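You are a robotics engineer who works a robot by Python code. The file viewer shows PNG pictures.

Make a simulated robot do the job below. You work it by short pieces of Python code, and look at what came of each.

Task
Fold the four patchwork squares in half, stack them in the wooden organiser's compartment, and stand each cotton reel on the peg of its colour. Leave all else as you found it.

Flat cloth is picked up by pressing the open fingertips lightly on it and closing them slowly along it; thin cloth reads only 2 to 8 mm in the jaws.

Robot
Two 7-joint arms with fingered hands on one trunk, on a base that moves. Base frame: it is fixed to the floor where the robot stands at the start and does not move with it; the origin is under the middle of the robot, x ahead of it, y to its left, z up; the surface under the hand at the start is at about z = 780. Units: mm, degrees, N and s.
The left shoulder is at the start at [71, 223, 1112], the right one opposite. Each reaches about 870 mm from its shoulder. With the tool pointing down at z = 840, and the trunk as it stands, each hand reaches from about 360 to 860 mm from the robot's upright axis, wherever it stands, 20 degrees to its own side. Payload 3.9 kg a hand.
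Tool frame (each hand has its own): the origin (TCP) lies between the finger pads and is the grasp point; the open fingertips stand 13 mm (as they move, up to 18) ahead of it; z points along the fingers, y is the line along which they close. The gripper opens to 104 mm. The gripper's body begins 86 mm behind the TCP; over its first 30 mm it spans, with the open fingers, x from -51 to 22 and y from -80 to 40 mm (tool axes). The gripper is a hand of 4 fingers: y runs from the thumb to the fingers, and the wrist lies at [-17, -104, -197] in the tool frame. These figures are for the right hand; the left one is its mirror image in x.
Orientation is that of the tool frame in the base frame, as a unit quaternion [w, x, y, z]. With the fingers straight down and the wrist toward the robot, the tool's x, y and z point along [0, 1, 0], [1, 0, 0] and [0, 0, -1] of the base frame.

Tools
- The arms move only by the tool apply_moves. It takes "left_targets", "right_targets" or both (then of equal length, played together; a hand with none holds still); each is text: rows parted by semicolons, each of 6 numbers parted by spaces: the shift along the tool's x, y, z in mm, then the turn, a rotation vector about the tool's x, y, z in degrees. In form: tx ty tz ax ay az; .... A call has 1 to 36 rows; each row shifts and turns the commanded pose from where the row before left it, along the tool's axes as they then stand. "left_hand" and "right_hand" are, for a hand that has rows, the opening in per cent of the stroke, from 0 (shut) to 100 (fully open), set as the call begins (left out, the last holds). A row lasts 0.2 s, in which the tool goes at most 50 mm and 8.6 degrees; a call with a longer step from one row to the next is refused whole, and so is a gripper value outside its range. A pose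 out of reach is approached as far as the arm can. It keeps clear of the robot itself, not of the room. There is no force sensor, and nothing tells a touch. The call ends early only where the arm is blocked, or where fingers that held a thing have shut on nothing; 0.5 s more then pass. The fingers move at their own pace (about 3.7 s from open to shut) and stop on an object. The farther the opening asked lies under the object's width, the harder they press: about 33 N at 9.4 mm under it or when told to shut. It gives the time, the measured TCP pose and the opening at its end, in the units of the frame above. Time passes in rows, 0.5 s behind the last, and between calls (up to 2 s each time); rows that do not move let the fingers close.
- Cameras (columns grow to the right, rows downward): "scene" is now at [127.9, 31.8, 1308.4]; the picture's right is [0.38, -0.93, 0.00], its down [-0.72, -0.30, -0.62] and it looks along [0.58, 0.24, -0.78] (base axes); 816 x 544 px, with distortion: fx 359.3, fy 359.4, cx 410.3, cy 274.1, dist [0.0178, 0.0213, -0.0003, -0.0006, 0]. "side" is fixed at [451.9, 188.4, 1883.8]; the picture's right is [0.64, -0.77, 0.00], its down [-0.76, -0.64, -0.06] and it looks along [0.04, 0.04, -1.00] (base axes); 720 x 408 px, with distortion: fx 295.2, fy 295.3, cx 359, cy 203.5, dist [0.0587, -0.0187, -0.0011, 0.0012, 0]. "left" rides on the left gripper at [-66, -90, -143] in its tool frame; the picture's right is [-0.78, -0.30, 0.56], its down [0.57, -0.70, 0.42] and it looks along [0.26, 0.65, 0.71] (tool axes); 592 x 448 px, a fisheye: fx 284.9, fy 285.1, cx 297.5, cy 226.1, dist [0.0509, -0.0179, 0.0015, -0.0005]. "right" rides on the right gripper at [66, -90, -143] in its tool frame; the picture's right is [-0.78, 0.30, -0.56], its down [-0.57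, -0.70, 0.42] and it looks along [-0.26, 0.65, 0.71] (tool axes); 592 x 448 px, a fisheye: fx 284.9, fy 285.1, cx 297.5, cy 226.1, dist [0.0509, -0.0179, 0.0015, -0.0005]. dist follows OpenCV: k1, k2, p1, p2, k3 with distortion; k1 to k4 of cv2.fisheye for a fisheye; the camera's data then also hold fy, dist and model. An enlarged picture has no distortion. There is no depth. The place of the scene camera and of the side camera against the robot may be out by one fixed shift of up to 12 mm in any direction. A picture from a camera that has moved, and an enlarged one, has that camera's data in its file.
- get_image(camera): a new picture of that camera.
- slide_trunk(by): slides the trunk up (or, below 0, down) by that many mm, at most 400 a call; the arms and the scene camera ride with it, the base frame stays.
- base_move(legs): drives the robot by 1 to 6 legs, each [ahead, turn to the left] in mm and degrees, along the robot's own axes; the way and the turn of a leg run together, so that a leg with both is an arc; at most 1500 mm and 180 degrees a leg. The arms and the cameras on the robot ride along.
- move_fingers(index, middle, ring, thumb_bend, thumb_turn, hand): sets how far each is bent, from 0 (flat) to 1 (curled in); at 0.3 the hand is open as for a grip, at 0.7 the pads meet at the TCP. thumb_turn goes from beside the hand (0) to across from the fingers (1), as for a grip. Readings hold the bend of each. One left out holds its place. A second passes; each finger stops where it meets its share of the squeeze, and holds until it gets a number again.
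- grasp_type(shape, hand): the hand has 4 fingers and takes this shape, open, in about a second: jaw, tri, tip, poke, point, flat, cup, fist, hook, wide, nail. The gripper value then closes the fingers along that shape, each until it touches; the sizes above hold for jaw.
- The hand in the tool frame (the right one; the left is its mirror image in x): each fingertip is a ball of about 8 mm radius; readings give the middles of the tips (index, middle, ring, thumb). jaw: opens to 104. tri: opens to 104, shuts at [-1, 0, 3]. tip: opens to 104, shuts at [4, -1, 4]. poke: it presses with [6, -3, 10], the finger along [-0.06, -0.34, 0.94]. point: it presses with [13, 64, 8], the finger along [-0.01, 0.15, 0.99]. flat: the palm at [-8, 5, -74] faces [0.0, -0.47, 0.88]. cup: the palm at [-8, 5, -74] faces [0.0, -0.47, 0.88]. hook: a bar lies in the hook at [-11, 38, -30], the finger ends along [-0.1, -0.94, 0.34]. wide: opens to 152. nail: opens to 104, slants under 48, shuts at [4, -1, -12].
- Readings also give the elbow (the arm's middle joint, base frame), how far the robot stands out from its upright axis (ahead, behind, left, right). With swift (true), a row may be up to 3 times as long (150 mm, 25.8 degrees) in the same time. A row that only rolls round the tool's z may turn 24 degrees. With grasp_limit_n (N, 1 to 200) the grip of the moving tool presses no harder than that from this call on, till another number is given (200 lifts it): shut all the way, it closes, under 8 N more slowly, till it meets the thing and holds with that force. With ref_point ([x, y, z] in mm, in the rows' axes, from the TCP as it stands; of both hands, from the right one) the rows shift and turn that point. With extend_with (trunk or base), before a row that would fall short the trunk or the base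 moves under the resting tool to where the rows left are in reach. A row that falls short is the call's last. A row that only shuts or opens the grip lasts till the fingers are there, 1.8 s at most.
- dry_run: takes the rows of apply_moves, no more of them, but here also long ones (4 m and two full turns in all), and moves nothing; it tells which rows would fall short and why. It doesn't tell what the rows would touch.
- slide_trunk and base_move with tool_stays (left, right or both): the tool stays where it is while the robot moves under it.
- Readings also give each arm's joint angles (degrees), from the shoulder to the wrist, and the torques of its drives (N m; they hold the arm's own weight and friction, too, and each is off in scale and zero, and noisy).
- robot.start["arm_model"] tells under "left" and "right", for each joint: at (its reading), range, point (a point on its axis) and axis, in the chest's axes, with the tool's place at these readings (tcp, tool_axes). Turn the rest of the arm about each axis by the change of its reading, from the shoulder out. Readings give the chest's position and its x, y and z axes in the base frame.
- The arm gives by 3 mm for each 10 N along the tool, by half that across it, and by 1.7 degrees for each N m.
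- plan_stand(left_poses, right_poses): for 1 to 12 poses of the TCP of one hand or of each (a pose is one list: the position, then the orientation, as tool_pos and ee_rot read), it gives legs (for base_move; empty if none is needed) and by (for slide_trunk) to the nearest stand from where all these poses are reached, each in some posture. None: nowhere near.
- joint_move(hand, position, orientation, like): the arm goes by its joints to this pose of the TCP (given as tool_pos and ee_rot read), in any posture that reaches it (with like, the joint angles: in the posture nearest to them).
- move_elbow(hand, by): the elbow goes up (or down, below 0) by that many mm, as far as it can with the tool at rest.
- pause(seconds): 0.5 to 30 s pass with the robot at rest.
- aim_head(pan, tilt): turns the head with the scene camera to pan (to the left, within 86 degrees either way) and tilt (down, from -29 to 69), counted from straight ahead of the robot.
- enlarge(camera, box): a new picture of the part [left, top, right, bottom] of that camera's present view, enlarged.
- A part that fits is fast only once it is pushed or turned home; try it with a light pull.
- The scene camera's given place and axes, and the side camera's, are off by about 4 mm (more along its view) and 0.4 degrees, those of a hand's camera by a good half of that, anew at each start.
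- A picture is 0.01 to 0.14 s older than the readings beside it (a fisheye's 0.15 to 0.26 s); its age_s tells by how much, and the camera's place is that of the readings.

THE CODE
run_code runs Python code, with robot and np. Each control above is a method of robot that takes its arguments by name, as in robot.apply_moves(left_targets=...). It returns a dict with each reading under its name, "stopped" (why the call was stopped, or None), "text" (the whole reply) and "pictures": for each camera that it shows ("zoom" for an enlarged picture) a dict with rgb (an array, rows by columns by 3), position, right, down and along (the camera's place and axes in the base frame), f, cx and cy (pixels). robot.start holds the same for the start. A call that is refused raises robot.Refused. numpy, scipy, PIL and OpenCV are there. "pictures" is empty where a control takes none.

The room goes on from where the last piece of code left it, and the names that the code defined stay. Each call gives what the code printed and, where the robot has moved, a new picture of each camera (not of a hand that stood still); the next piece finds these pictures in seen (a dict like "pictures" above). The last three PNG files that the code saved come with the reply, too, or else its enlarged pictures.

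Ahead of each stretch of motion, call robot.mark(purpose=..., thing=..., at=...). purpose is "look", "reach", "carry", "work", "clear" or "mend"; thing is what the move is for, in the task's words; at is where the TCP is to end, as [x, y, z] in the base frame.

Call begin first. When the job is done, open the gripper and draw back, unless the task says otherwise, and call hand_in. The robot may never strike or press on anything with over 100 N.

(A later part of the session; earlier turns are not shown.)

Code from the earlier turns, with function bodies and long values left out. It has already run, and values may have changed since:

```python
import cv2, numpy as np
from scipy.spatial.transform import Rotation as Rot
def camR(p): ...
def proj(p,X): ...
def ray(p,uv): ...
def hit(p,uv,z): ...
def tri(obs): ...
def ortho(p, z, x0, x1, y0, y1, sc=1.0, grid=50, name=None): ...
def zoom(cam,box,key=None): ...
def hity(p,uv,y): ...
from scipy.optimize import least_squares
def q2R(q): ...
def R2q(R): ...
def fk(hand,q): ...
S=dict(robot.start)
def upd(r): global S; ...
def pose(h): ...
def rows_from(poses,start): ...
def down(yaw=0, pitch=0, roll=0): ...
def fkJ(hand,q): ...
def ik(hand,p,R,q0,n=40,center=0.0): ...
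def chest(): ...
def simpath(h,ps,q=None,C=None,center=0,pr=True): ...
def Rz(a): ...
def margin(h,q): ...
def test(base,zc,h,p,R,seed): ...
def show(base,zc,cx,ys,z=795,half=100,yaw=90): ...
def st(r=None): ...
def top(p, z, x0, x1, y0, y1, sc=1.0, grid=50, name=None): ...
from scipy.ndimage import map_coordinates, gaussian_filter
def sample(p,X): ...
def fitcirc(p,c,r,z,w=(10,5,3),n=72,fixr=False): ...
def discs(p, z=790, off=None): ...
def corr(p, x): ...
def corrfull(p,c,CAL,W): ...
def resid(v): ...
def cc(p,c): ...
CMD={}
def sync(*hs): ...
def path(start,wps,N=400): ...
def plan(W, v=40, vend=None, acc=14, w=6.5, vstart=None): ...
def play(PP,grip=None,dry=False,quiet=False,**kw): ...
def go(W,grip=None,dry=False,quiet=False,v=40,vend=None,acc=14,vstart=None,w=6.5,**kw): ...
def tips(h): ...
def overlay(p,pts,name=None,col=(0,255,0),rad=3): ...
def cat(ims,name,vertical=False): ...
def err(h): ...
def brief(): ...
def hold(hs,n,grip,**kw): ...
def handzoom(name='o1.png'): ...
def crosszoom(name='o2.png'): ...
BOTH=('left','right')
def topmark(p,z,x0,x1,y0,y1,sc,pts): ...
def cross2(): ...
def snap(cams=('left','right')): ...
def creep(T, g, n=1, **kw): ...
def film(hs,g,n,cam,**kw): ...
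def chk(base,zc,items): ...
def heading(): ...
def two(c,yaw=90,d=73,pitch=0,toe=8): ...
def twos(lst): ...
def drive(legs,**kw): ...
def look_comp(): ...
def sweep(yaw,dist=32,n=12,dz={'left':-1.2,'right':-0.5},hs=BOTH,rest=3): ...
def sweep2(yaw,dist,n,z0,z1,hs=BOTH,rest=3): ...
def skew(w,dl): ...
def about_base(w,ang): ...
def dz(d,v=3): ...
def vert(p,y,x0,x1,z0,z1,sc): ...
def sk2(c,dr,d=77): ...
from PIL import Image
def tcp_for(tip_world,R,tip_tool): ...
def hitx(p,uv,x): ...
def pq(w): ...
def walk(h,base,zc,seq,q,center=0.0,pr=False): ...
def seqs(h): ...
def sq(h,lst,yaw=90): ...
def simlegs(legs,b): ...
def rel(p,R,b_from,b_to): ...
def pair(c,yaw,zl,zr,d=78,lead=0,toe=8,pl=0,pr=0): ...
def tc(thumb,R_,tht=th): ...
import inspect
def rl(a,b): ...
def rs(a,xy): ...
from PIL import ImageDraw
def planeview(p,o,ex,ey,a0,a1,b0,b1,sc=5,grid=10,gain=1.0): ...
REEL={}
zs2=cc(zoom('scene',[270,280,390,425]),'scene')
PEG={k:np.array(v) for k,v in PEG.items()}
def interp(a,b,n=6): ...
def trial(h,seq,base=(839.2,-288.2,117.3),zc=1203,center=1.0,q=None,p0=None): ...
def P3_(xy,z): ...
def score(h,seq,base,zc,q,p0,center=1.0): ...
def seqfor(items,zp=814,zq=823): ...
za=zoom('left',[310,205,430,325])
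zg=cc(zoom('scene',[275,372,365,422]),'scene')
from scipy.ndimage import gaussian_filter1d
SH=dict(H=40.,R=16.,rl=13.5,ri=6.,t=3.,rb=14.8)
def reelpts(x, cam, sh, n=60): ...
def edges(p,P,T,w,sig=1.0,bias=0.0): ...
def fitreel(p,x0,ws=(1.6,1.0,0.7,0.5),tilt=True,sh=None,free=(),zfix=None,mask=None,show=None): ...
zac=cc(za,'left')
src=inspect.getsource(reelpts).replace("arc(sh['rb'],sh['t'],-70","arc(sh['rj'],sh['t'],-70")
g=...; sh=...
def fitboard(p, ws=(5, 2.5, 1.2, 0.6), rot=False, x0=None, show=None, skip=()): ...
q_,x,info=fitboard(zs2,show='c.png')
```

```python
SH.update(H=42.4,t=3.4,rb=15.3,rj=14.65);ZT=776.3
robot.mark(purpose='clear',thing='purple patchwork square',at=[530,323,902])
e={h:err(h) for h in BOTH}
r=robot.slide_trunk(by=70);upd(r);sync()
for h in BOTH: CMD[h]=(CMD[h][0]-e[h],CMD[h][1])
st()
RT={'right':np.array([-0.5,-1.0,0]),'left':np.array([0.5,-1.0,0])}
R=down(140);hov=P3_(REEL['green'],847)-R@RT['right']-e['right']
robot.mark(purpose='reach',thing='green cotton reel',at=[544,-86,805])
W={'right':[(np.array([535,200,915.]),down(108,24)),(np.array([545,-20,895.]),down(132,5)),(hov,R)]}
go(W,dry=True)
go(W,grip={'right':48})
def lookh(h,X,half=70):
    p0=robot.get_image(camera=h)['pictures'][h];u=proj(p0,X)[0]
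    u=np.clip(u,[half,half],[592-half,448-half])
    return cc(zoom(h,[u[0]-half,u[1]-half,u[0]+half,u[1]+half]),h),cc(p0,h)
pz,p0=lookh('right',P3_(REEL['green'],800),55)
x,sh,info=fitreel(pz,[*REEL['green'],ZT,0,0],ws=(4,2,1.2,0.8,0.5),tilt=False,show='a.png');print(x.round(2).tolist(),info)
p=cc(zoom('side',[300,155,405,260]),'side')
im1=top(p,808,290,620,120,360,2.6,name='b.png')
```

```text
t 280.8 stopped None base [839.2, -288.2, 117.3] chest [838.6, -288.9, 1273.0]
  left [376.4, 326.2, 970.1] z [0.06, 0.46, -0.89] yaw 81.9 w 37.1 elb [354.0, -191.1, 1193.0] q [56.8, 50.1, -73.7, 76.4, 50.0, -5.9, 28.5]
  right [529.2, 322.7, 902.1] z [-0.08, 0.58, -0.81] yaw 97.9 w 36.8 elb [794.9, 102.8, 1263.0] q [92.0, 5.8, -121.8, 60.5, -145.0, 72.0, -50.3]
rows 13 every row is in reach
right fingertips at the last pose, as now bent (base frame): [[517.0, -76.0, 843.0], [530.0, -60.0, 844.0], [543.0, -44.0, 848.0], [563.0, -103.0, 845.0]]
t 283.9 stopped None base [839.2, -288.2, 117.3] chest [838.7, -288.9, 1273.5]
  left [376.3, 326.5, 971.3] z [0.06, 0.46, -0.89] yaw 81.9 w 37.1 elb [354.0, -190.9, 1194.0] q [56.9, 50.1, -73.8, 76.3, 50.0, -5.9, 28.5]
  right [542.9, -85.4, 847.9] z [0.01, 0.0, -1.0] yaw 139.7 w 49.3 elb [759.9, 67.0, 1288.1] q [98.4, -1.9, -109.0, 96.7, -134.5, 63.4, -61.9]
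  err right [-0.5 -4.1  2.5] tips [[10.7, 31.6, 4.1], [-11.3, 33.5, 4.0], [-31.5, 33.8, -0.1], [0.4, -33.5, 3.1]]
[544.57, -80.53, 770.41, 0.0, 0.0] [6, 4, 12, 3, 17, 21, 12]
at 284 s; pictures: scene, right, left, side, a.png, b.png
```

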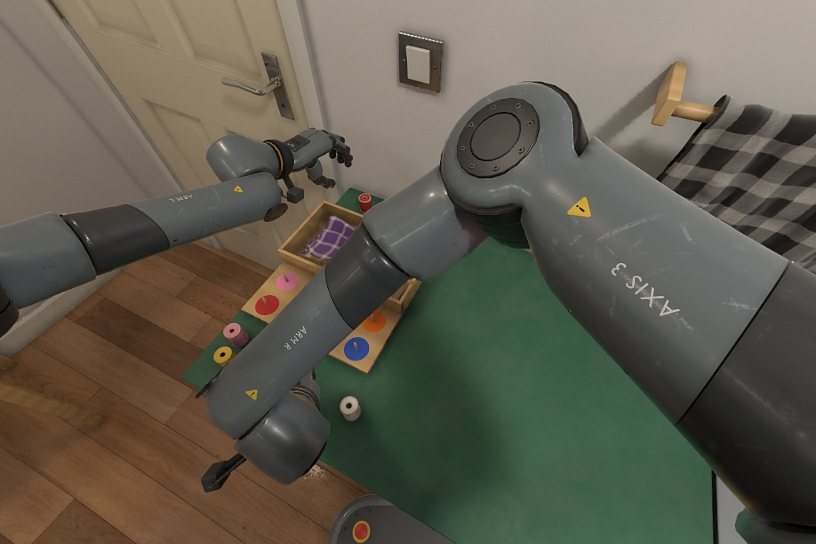

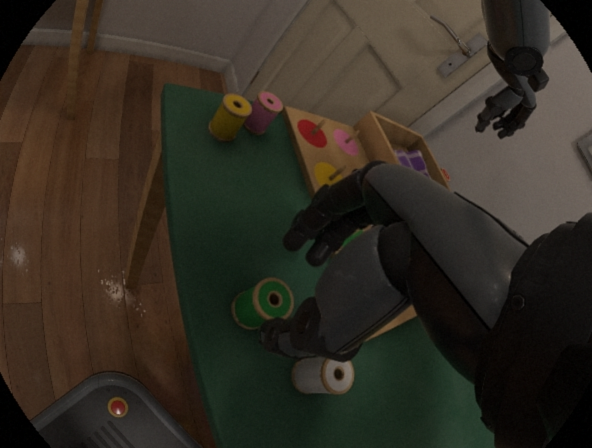

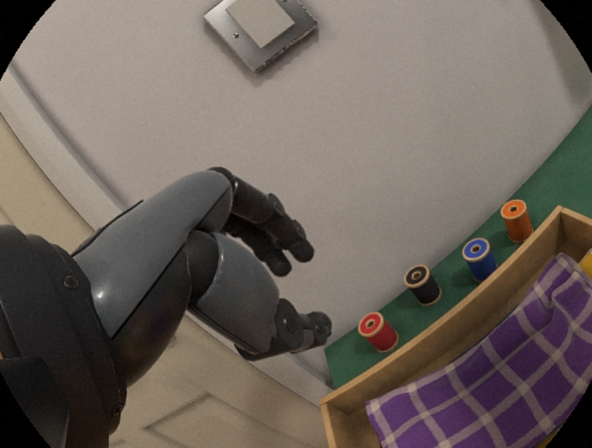

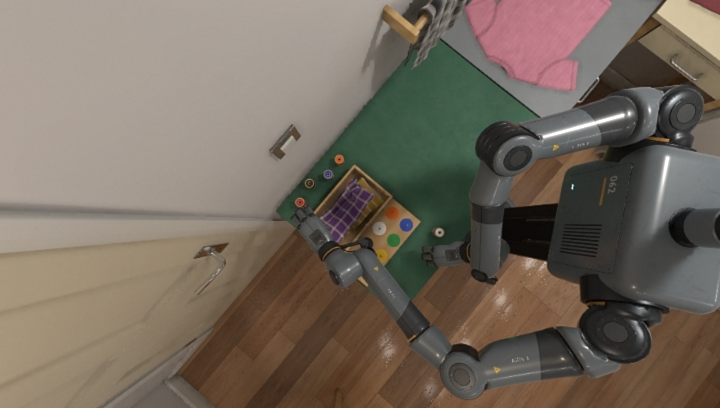

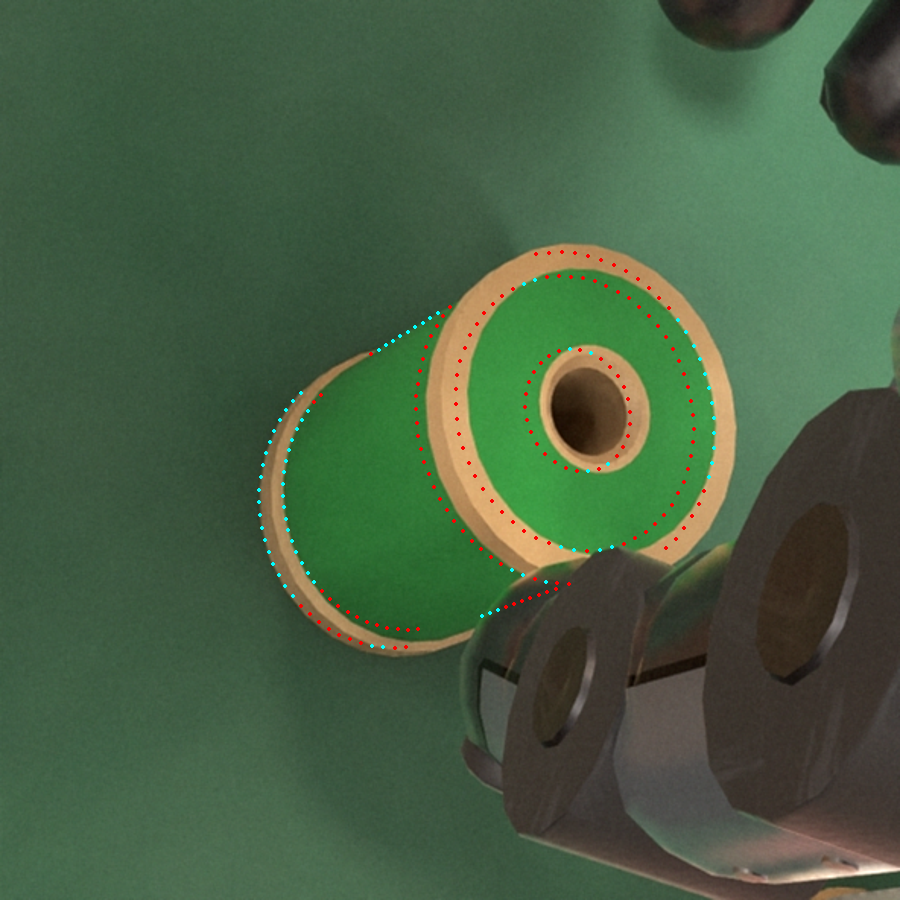

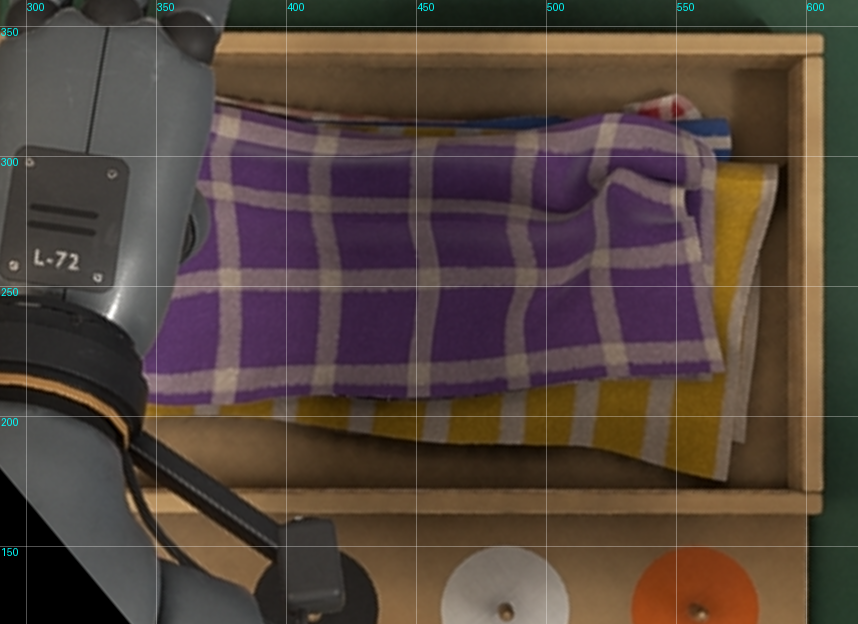

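```python
def coarse(p,x0,rng=8,step=0.5,depths=(-8,-4,0,4,8),tilts=((0,0),)):
    cam=np.array(p['position'],float);im=np.sqrt(p['rgb'].astype(np.float32)+8)
    sc_=p['f']/np.linalg.norm(cam-x0[:3]);sg=max(1.0,0.35*sc_)
    gx=gaussian_filter(im,(sg,sg,0),order=(0,1,0));gy=gaussian_filter(im,(sg,sg,0),order=(1,0,0))
    v=np.array(x0[:3])+[0,0,21]-cam;v/=np.linalg.norm(v);best=(-1,)
    sh_=np.arange(-rng,rng+.01,step)*sc_;DX,DY=[a.ravel() for a in np.meshgrid(sh_,sh_)]
    for tl in tilts:
      for d in depths:
        x=np.array(x0,float);x[:3]+=d*v;x[3:]+=tl
        P,T,Lb=reelpts(x,cam,SH);uv=proj(p,P);t=proj(p,P+.2*T)-uv;t/=np.linalg.norm(t,axis=1)[:,None]
        U=np.clip(np.round(uv[None,:,0]+DX[:,None]).astype(int),0,im.shape[1]-1);V=np.clip(np.round(uv[None,:,1]+DY[:,None]).astype(int),0,im.shape[0]-1)
        g=np.linalg.norm(-gx[V,U]*t[None,:,1,None]+gy[V,U]*t[None,:,0,None],axis=2)
        s_=np.sqrt(g).sum(1);k=s_.argmax()
        if s_[k]>best[0]: best=(s_[k],x,DX[k],DY[k])
    _,x,dx,dy=best;c=x[:3]+[0,0,30];r0=np.linalg.norm(c-cam)
    x[:3]+=cam+r0*ray(p,proj(p,c)[0]+[dx,dy])-c
    return x
def findreel(p,x0,tilt=False,show=None,**kw):
    x=coarse(p,np.array(x0,float),**kw)
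    return fitreel(p,x,ws=(1.0,0.8,0.6,0.5),tilt=tilt,show=show)
x,sh,info=findreel(pz,[*REEL['green'],ZT,0,0],show='a.png');print(x.round(2).tolist(),info)
x2,sh,info=fitreel(pz,x,ws=(.6,.5),tilt=True);print(x2.round(3).tolist(),info)
print(REEL['green'],pose('right')[0])
print('tips seen',proj(pz,tips('right'))*900/592)
```

```text
[545.93, -84.45, 779.52, 0.0, 0.0] [57, 30, 30, 26, 8, 30, 12]
[545.849, -84.534, 779.32, 0.002, 0.006] [57, 30, 30, 26, 20, 30, 11]
[543.9 -86. ] [542.9 -85.4 847.9]
tips seen [[ 717.6  -19.2]
 [ 897.8   89.5]
 [1076.2  181.8]
 [ 568.8  676.9]]
at 284 s; pictures: a.png
```

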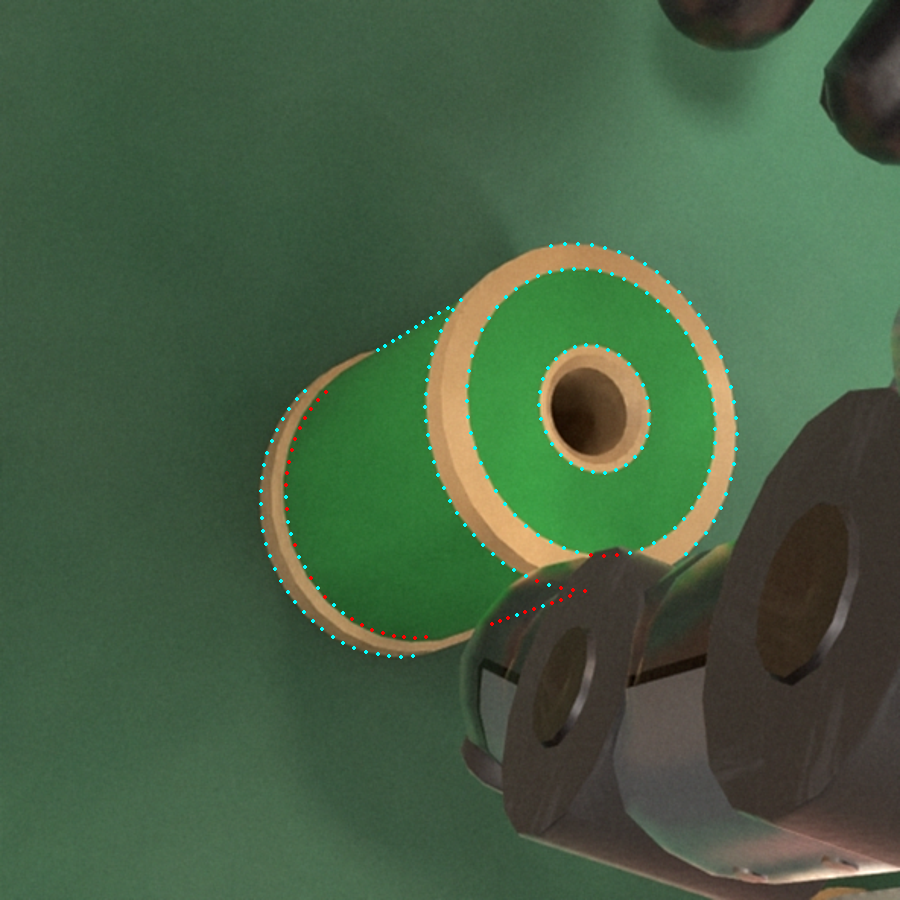

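```python
def pick(h,n,x,R,grip_h=25.2,limit=10):
    # x: the reel's bottom centre as the hand's camera tells it
    tipz=(R@np.array([0,0,3.6]))[2]
    tgt=np.array([x[0],x[1],x[2]+grip_h])-R@(RT[h]+[0,0,3.6])-err(h)
    robot.mark(purpose='reach',thing=n+' cotton reel',at=[float(v) for v in tgt])
    c0=CMD[h][0];mid=tgt.copy();mid[2]=c0[2]-12
    go({h:[(mid,R),(tgt,R)]},v=14,vend=4,quiet=True)
    before=np.array(x[:3])-pose(h)[0]
    hold([h],1,{h:0},grasp_limit_n=limit)
    print('picked',n,'w',S[h+'_width'],'err',err(h).round(1),'tips',S[h+'_fingertips'])
    INH[h]=pose(h)[1].T@(np.array(x[:3])-pose(h)[0]);print('  reel bottom in tool',INH[h].round(1))
INH={}
def reelnow(h,show='a.png',board=True,skip=(),half=62):
    p,R=pose(h);b=p+R@INH[h];ax=R@AXH[h]
    pz,p0=lookh(h,b+ax*12,half)
    x,sh,info=findreel(pz,[*b,ax[0]/ax[2],ax[1]/ax[2]],tilt=True,show=show,rng=4,depths=(-3,0,3),tilts=[(0,0),(.06,0),(-.06,0),(0,.06),(0,-.06)])
    a=np.array([x[3],x[4],1]);a/=np.linalg.norm(a);INH[h]=R.T@(x[:3]-p);AXH[h]=R.T@a
    print('reel',x[:3].round(1),'tilt deg',np.degrees(x[3:]).round(1),info,'in tool',INH[h].round(1))
    return x,pz,p0
AXH={}
xg=x.copy();Rg=down(140)
pick('right','green',xg,Rg);AXH['right']=Rg.T@np.array([0,0,1.])
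x,pz,p0=reelnow('right')
```

```text
picked green w 23.7 err [-0.5 -4.5  2.2] tips [[8.6, 16.7, 4.5], [-10.8, 18.8, 4.3], [-31.2, 11.6, 0.2], [0.6, -22.6, 1.9]]
  reel bottom in tool [-0.7 -0.7 28.5]
reel [546.7 -84.  780. ] tilt deg [-0.4  1.6] [37, 30, 14, 22, 19, 24, 11] in tool [-1.5 -1.  28. ]
at 287 s; pictures: scene, right, side, a.png
```

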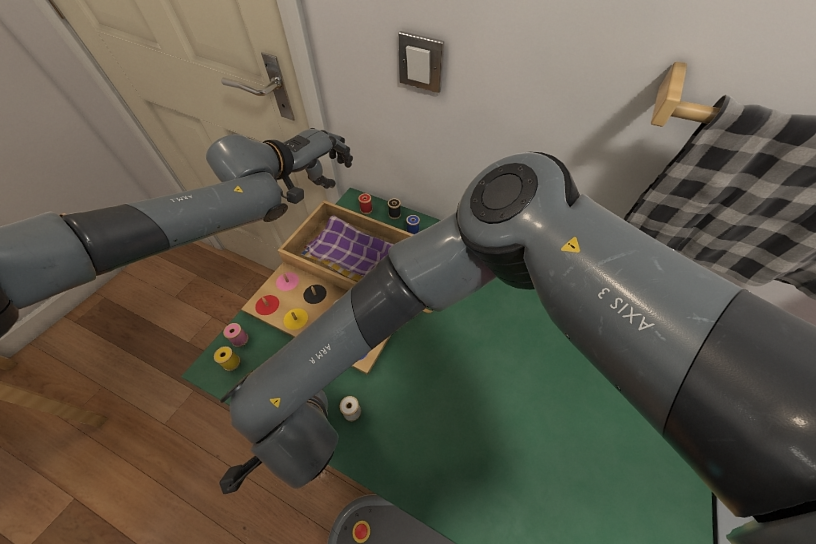

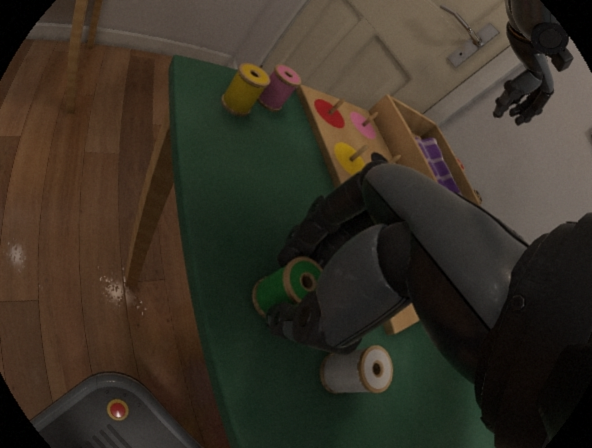

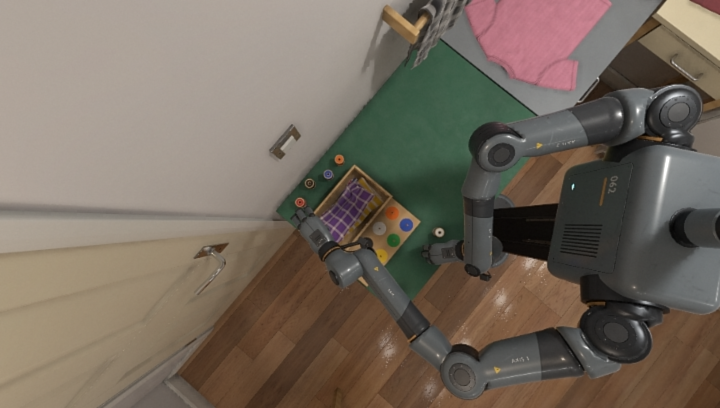

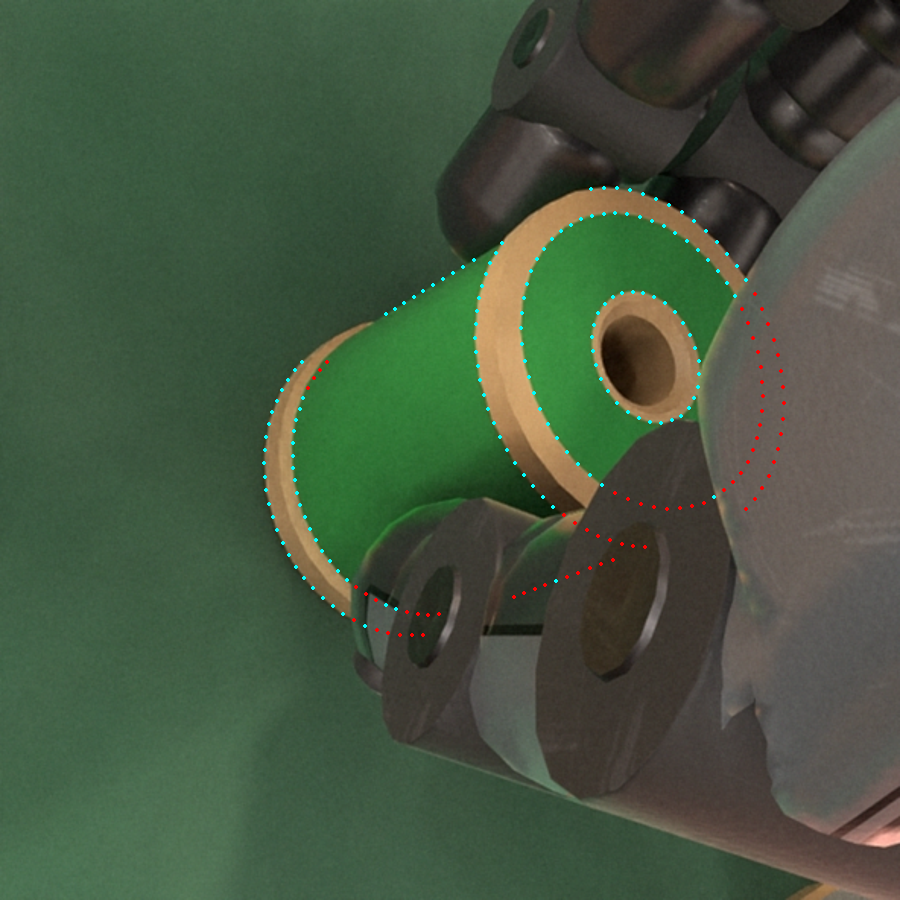

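```python
def upright(h,R):
    a=R@AXH[h];v=np.cross(a,[0,0,1.]);return Rot.from_rotvec(v).as_matrix()@R
def carry(h,n,R,off,via=(),lift=48,v=36,other=None,clear=8):
    R=upright(h,R);e=err(h)
    tgt=P3_(PEG[n],816+clear)+off-R@INH[h]-e
    robot.mark(purpose='carry',thing=n+' cotton reel',at=[float(t) for t in tgt-[0,0,36]])
    c0,R0=CMD[h];W={h:[(c0+[0,0,lift*0.6],R0)]+list(via)+[(tgt,R)]}
    return W
def align(h,n,skip=()):
    x,pz,p0=reelnow(h)
    u=proj(p0,P3_(PEG[n],788))[0];half=150;u=np.clip(u,[half,half],[592-half,448-half])
    pw=cc(zoom(h,[u[0]-half,u[1]-half,u[0]+half,u[1]+half]),h)
    q,xb,info=fitboard(pw,x0=-OFF[h],rot=True,show='b.png',skip=skip);print('board',xb.round(2).tolist(),info)
    # the reel in the board's frame
    Rw=Rot.from_rotvec(np.radians(xb[3:])).as_matrix();cam=np.array(pz['position'],float)
    b=cam+xb[:3]+Rw@(x[:3]-cam);ax=Rw@np.array([x[3],x[4],1]);ax/=np.linalg.norm(ax)
    OFF[h]=x[:3]-b
    print('reel bottom - peg tip',(b-P3_(PEG[n],816)).round(2).tolist(),'tilt',np.degrees(ax[:2]).round(1),'off',OFF[h].round(1))
    return b,ax
OFF={'right':np.array([2,1.5,3.]),'left':np.array([2,2,7.])}
Rp=down(128)
W=carry('right','green',Rp,OFF['right'],via=[(np.array([528,-35,862.]),down(136))])
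go(W,v=30,vend=4)
b,ax=align('right','green')
```

```text
t 289.1 stopped None base [839.2, -288.2, 117.3] chest [838.7, -289.0, 1273.7]
  left [376.2, 326.1, 971.2] z [0.06, 0.46, -0.89] yaw 81.9 w 37.1 elb [354.0, -190.9, 1194.0] q [56.9, 50.1, -73.8, 76.3, 50.1, -5.8, 28.5]
  right [484.3, 57.1, 855.0] z [0.0, 0.03, -1.0] yaw 128.2 w 21.8 elb [797.1, 105.0, 1266.0] q [90.7, 7.0, -105.2, 78.7, -130.9, 58.7, -78.8]
  err right [-0.6 -3.9  2.2] tips [[8.6, 16.7, 4.5], [-10.8, 18.8, 4.3], [-31.2, 11.6, 0.2], [0.0, -21.5, 3.0]]
reel [486.2  58.5 826.4] tilt deg [ 0.1 -1. ] [34, 26, 14, 21, 19, 22, 12] in tool [-1.8 -0.7 28.6]
board [-2.2, -3.74, -2.88, 0.03, -0.05, -0.09] {'pink': 89, 'black': 79, 'white': 1, 'orange': 49, 'red': 74, 'yellow': 90, 'green': 61, 'blue': 90}
reel bottom - peg tip [0.04, -1.09, 7.61] tilt [ 0.  -1.1] off [1.9 3.6 2.8]
at 289 s; pictures: scene, right, side, a.png, b.png
```

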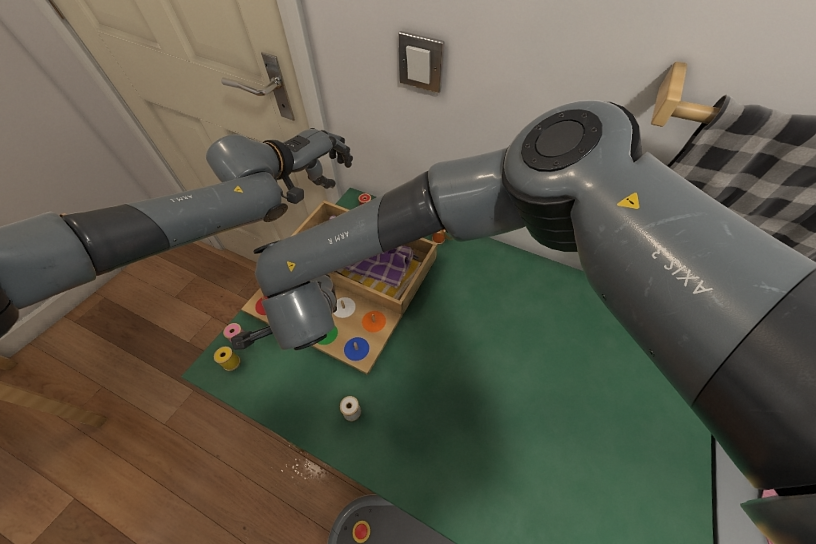

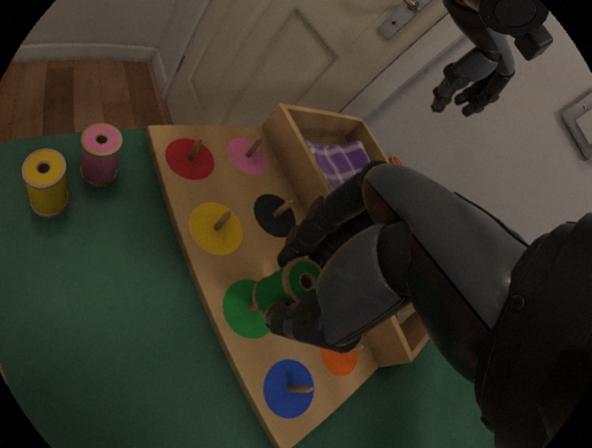

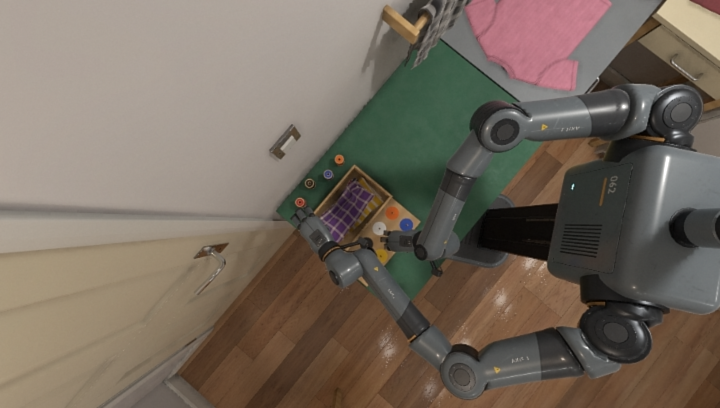

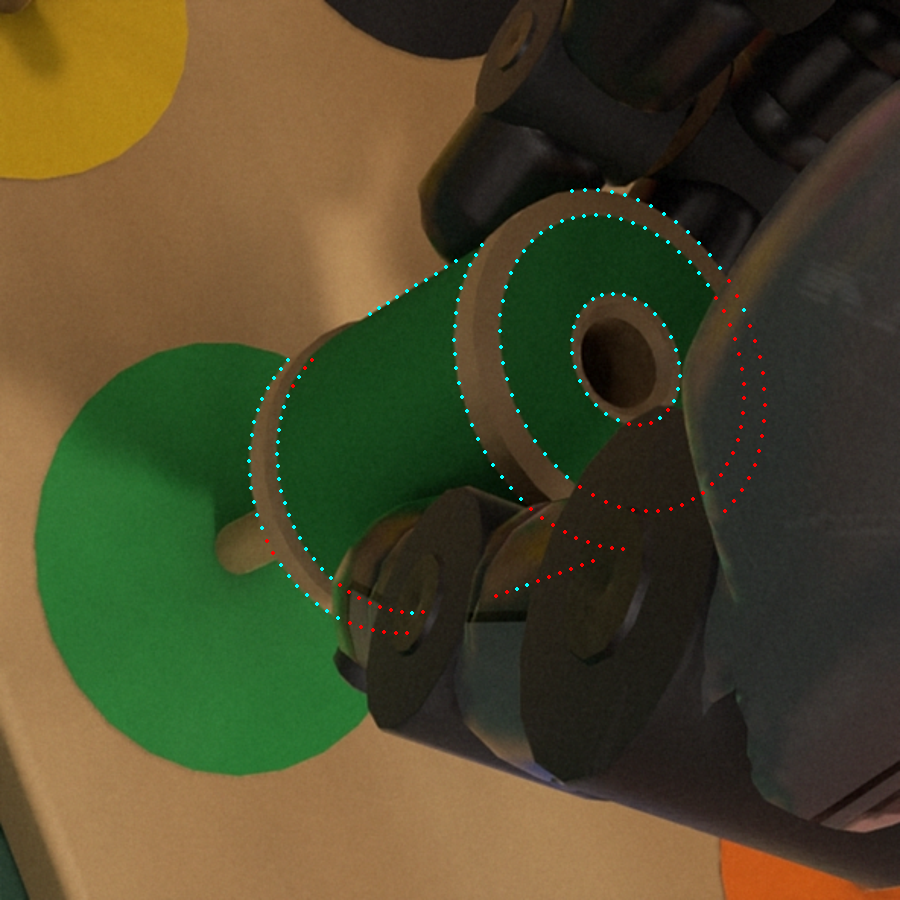

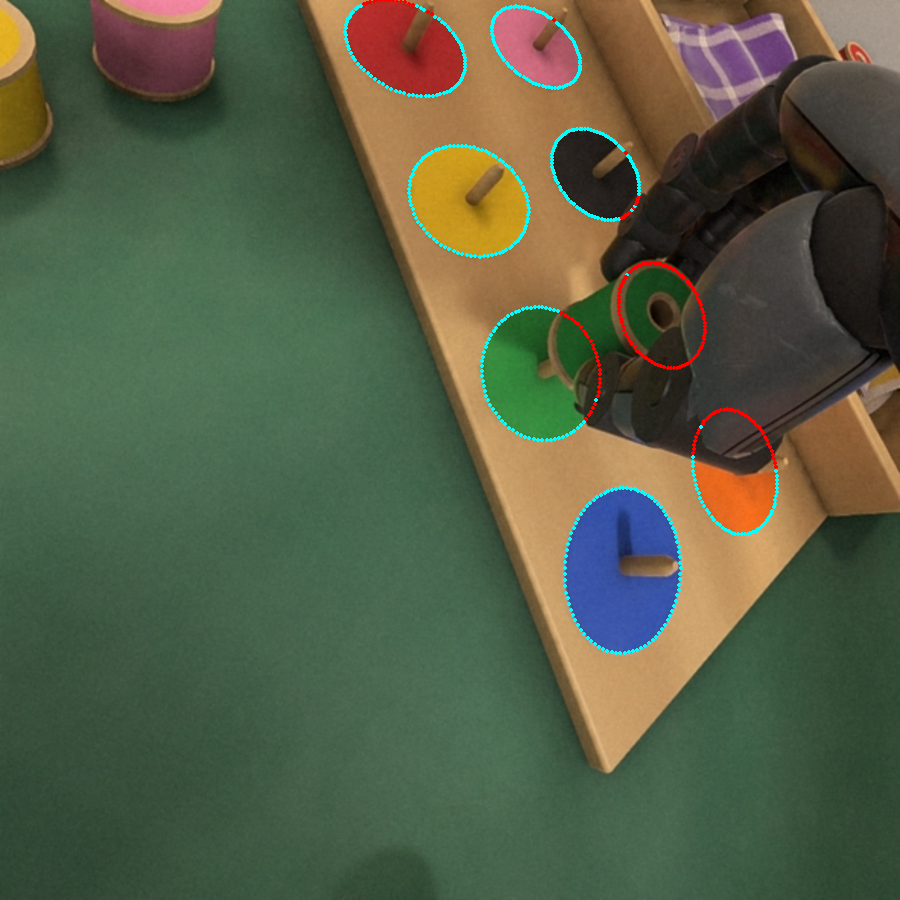

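```python
def insert(h,n,b,ax,zend=788.3,v=8):
    c0,R0=CMD[h];p,Rm=pose(h)
    dR=Rot.from_rotvec(np.cross(ax,[0,0,1.])).as_matrix();arm=Rm@INH[h]
    base=c0+arm-dR@arm+np.r_[PEG[n]-b[:2],0];R=dR@R0
    zs=[z for z in (818.5,808) if zend<z<b[2]]+[zend]
    e0=err(h);go({h:[(base+[0,0,z-b[2]],R) for z in zs]},v=v,vend=3,vstart=4,quiet=True)
    print('err before',e0.round(1),'after',err(h).round(1),'w',S[h+'_width'],S[h+'_fingertips'])
insert('right','green',b,ax,zend=802)
b,ax=align('right','green')
```

```text
err before [-0.6 -3.9  2.2] after [-0.5 -4.8  2.4] w 21.8 [[8.6, 16.7, 4.5], [-10.8, 18.8, 4.3], [-31.2, 11.6, 0.2], [0.4, -23.2, 3.1]]
reel [486.8  58.  805.2] tilt deg [-0.7  0.6] [37, 25, 13, 22, 20, 25, 13] in tool [-1.8 -1.4 28.4]
board [-3.12, -1.46, -2.47, 0.12, -0.06, -0.06] {'pink': 54, 'black': 69, 'white': 8, 'orange': 56, 'red': 51, 'yellow': 88, 'green': 68, 'blue': 89}
reel bottom - peg tip [-0.27, 0.94, -13.05] tilt [-0.8  0.5] off [2.8 1.1 2.2]
at 290 s; pictures: scene, right, side, a.png, b.png
```

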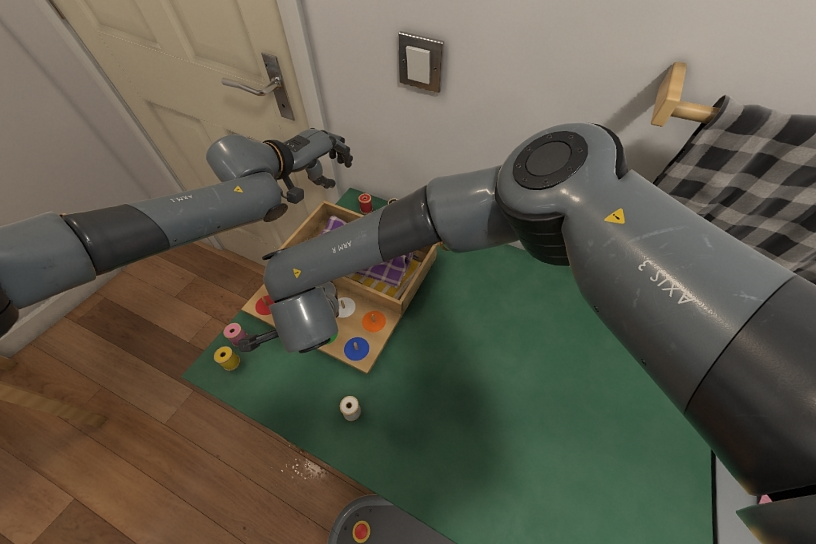

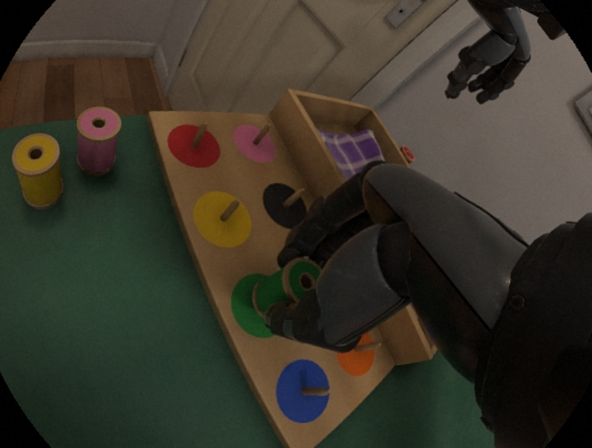

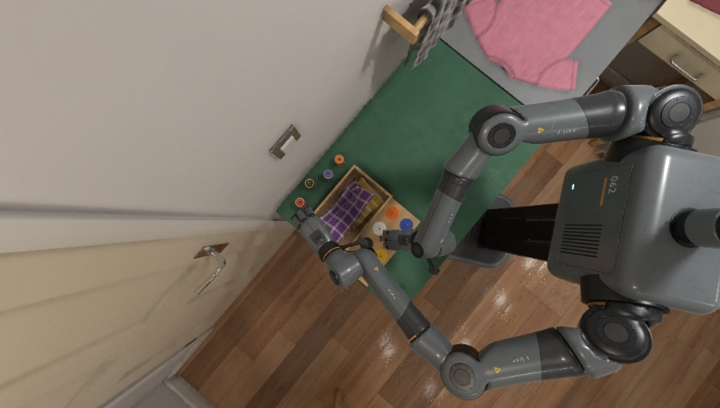

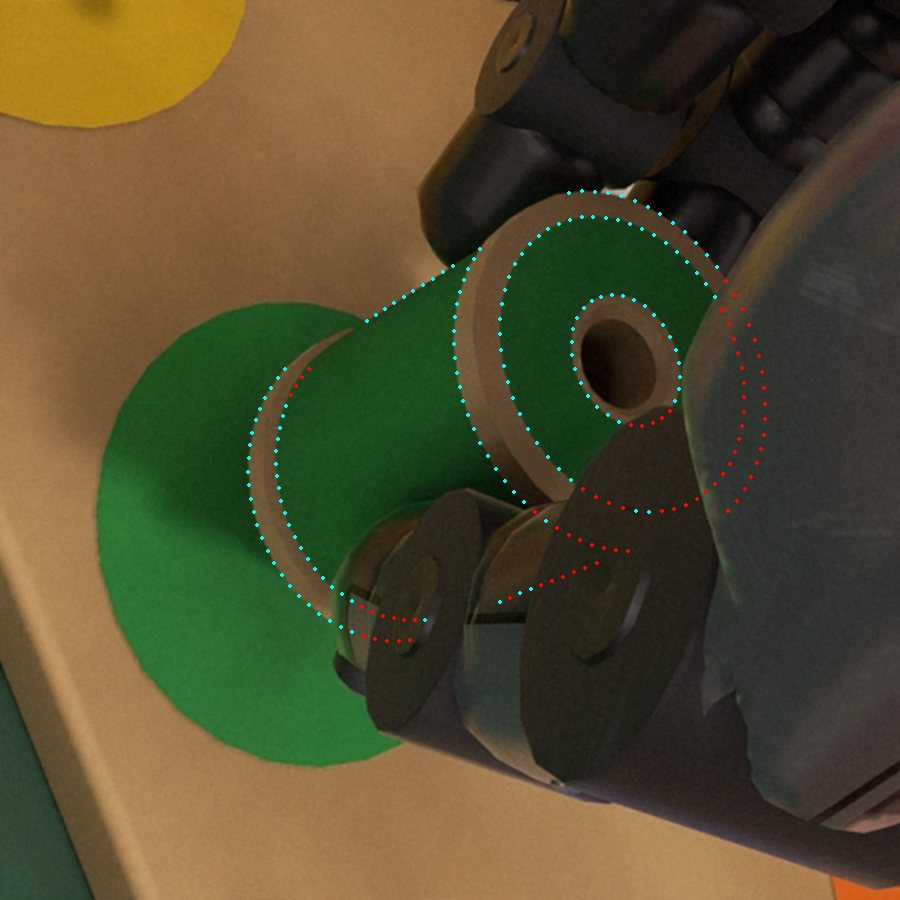

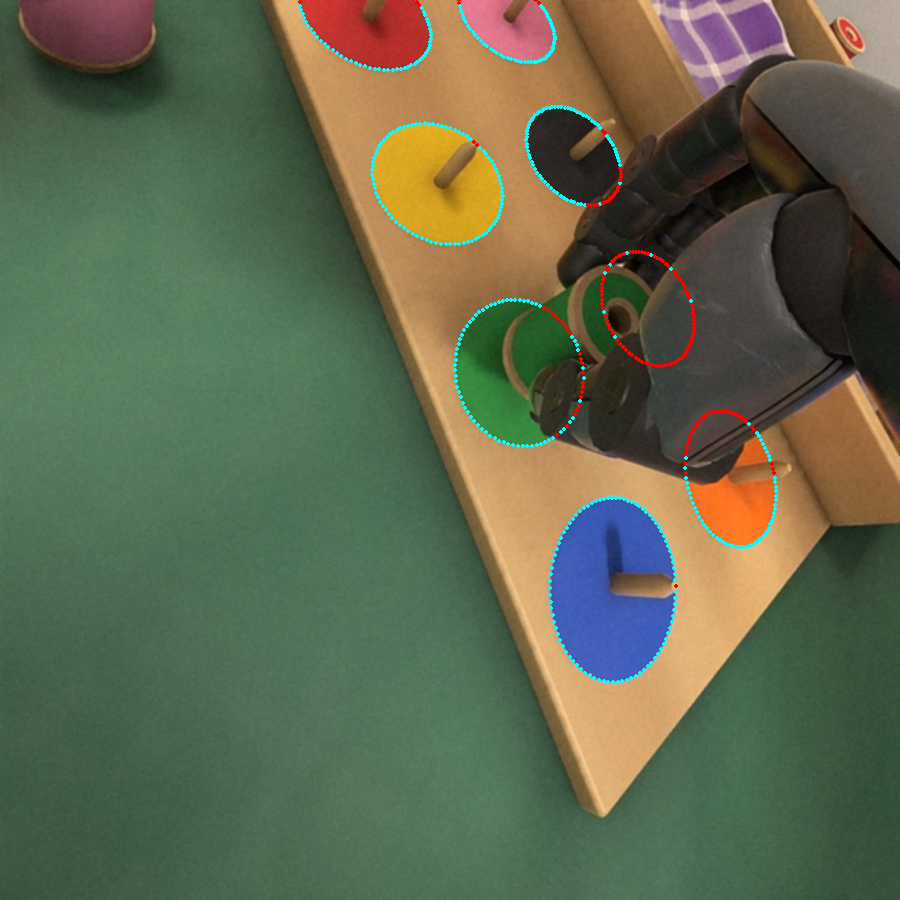

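```python
c0,R0=CMD['right']
go({'right':[(c0+[0.2,-0.5,788.2-b[2]],R0)]},v=8,vend=3,quiet=True);print(err('right'))
robot.mark(purpose='clear',thing='green cotton reel',at=[860,120,960])
hold(['right'],1,{'right':44});print(S['right_width'])
c0,R0=CMD['right'];cl,Rl=CMD['left']
Ry=down(178);hov=P3_(REEL['yellow'],847)+OFF['left']-Ry@RT['left']-err('left')
W={'right':[(c0+[0,0,45],R0),(np.array([600,70,925.]),down(124)),(np.array([760,100,955.]),down(118)),(np.array([860,120,960.]),down(115))],
   'left':[(cl+[0,-8,0],down(84,26)),(np.array([368,220,955.]),down(112,15)),(np.array([352,-20,905.]),down(166,2)),(hov,Ry)]}
go(W,dry=True,v=42)
print(S['left_joint angles'])
trial('left',[('p%d'%i,p_,R_) for i,(p_,R_) in enumerate(W['left'])],zc=1273);
trial('right',[('p%d'%i,p_,R_) for i,(p_,R_) in enumerate(W['right'])],zc=1273);
```

```text
[-0.8 -4.7  2.8]
43.2
rows 19 right hand would fall short: row 17, 18, 19 (row 17: joint 4 at its end (1 is at the shoulder); short by 9.0 mm and 0.0 degrees; another posture of the arm reaches the last pose; with extend_with the robot looks for a place from which the rows are in reach)
left fingertips at the last pose, as now bent (base frame): [[328.0, -61.0, 848.0], [327.0, -81.0, 849.0], [326.0, -102.0, 852.0], [381.0, -72.0, 849.0]]
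right fingertips at the last pose, as now bent (base frame): [[837.0, 140.0, 958.0], [856.0, 148.0, 959.0], [875.0, 157.0, 963.0], [873.0, 87.0, 960.0]]
[56.9, 50.1, -73.8, 76.3, 50.1, -5.8, 28.5]
p0             [374. 321. 969.] m 66 e 0.0 [ 54.  50. -70.  78.  48. -11.  29.] elb [ 355. -197. 1184.]
p1             [368. 220. 955.] m 44 e 0.0 [ 31.  49. -47. 100.  14. -50.  57.] elb [ 367. -273. 1115.]
p2             [352. -20. 905.] m 19 e 0.0 [ -0.  52. -33. 125.   2. -94.  94.] elb [ 406. -407. 1081.]
p3             [351. -69. 852.] m 19 e 0.0 [ -9.  46. -31. 121.  -4. -93. 101.] elb [ 444. -436. 1059.]
p0             [485.  62. 861.] m 28 e 0.0 [  93.    8. -107.   79. -127.   56.  -78.] elb [ 795.  107. 1279.]
p1             [600.  70. 925.] m 33 e 0.0 [ 103.   28. -109.  111. -129.   62.  -65.] elb [ 869.  148. 1357.]
p2             [760. 100. 955.] m 5 e 0.0 [ 103.   60. -117.  139. -140.   65.  -63.] elb [1024.  164. 1388.]
p3             [860. 120. 960.] m 0 e 14.7 [ 125.   69. -147.  144. -146.   49.  -59.] elb [1072.  123. 1452.]
at 292 s; pictures: scene, right, side
```

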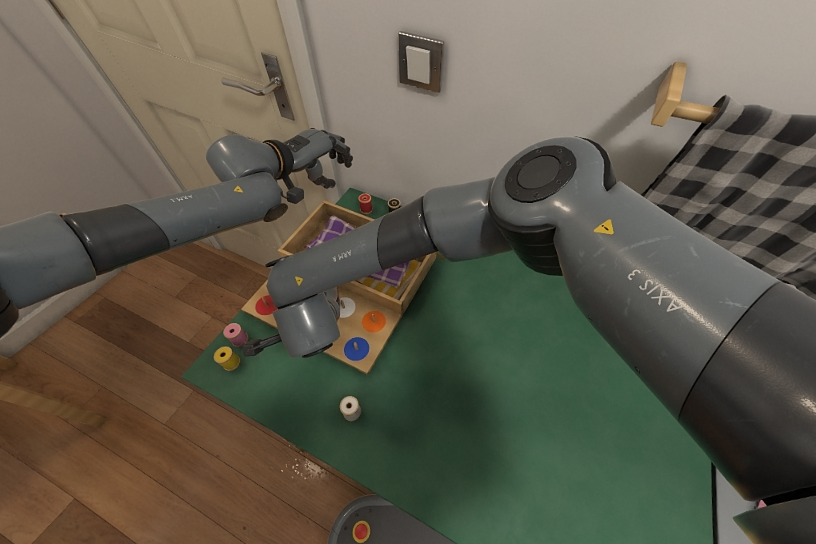

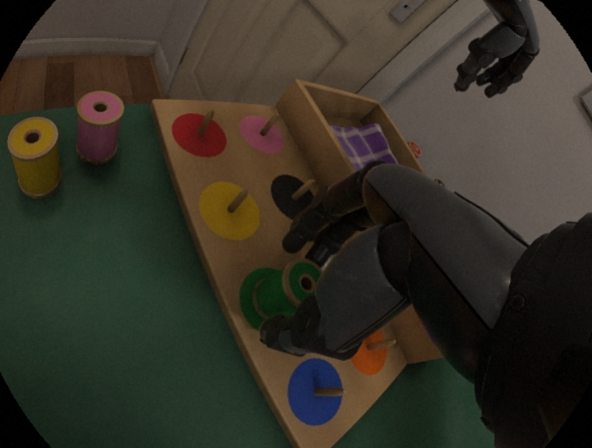

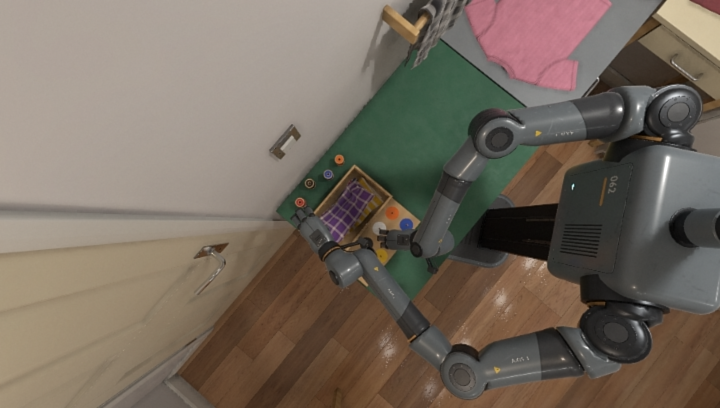

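```python
W['right']=[(c0+[0,0,45],R0),(np.array([600,90,900.]),down(124)),(np.array([760,160,905.]),down(118)),(np.array([850,190,900.]),down(113))]
go(W,dry=True,v=42)
robot.mark(purpose='reach',thing='yellow cotton reel',at=[352,-74,812])
go(W,grip={'left':48},v=42)
def spot(h,n,show='a.png'):
    g=P3_(REEL[n],ZT)+OFF[h]
    pz,p0=lookh(h,g+[0,0,24],55)
    x,sh,info=findreel(pz,[*g,0,0],show=show);print(n,'at',x[:3].round(2).tolist(),'off',(x[:3]-P3_(REEL[n],ZT)).round(1),info)
    print('  in tool',(pose(h)[1].T@(x[:3]-pose(h)[0])).round(1))
    return x,pz
x,pz=spot('left','yellow')
print('tips seen',proj(pz,tips('left'))*900/592)
p=cc(zoom('side',[325,190,430,295]),'side')
im1=top(p,830,290,620,0,200,2.6,name='b.png')
```

```text
rows 19 every row is in reach
left fingertips at the last pose, as now bent (base frame): [[328.0, -61.0, 848.0], [327.0, -81.0, 848.0], [326.0, -102.0, 851.0], [381.0, -72.0, 849.0]]
right fingertips at the last pose, as now bent (base frame): [[828.0, 210.0, 898.0], [848.0, 218.0, 899.0], [867.0, 227.0, 903.0], [862.0, 156.0, 900.0]]
t 296.5 stopped None base [839.2, -288.2, 117.3] chest [839.0, -289.3, 1272.2]
  left [353.3, -70.9, 851.0] z [0.0, 0.0, -1.0] yaw 177.9 w 49.0 elb [410.8, -435.0, 1086.9] q [-6.2, 54.0, -36.2, 123.2, 1.3, -92.8, 108.7]
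  right [849.7, 185.5, 903.1] z [-0.0, -0.0, -1.0] yaw 113.0 w 43.2 elb [1127.9, 137.1, 1361.1] q [94.3, 79.4, -124.9, 132.3, -153.3, 50.4, -72.6]
  err right [-0.3 -4.5  3.1] tips [[9.8, 30.8, 5.6], [-11.4, 30.5, 4.2], [-31.5, 30.9, -0.2], [-0.3, -32.2, 2.8]]
  err left [ 2.5 -2.2 -0.7] tips [[-10.6, 32.6, 3.7], [11.2, 32.0, 3.8], [32.4, 32.3, -0.1], [0.6, -33.9, 3.4]]
yellow at [355.5, -70.75, 777.66] off [3.5 3.6 1.4] [60, 30, 30, 29, 0, 6, 19]
  in tool [ 0.1 -2.1 73.3]
tips seen [[ 204.6  -67.8]
 [  32.6   63.3]
 [-154.7  164.5]
 [ 354.3  655.9]]
at 296 s; pictures: scene, right, left, side, a.png, b.png
```

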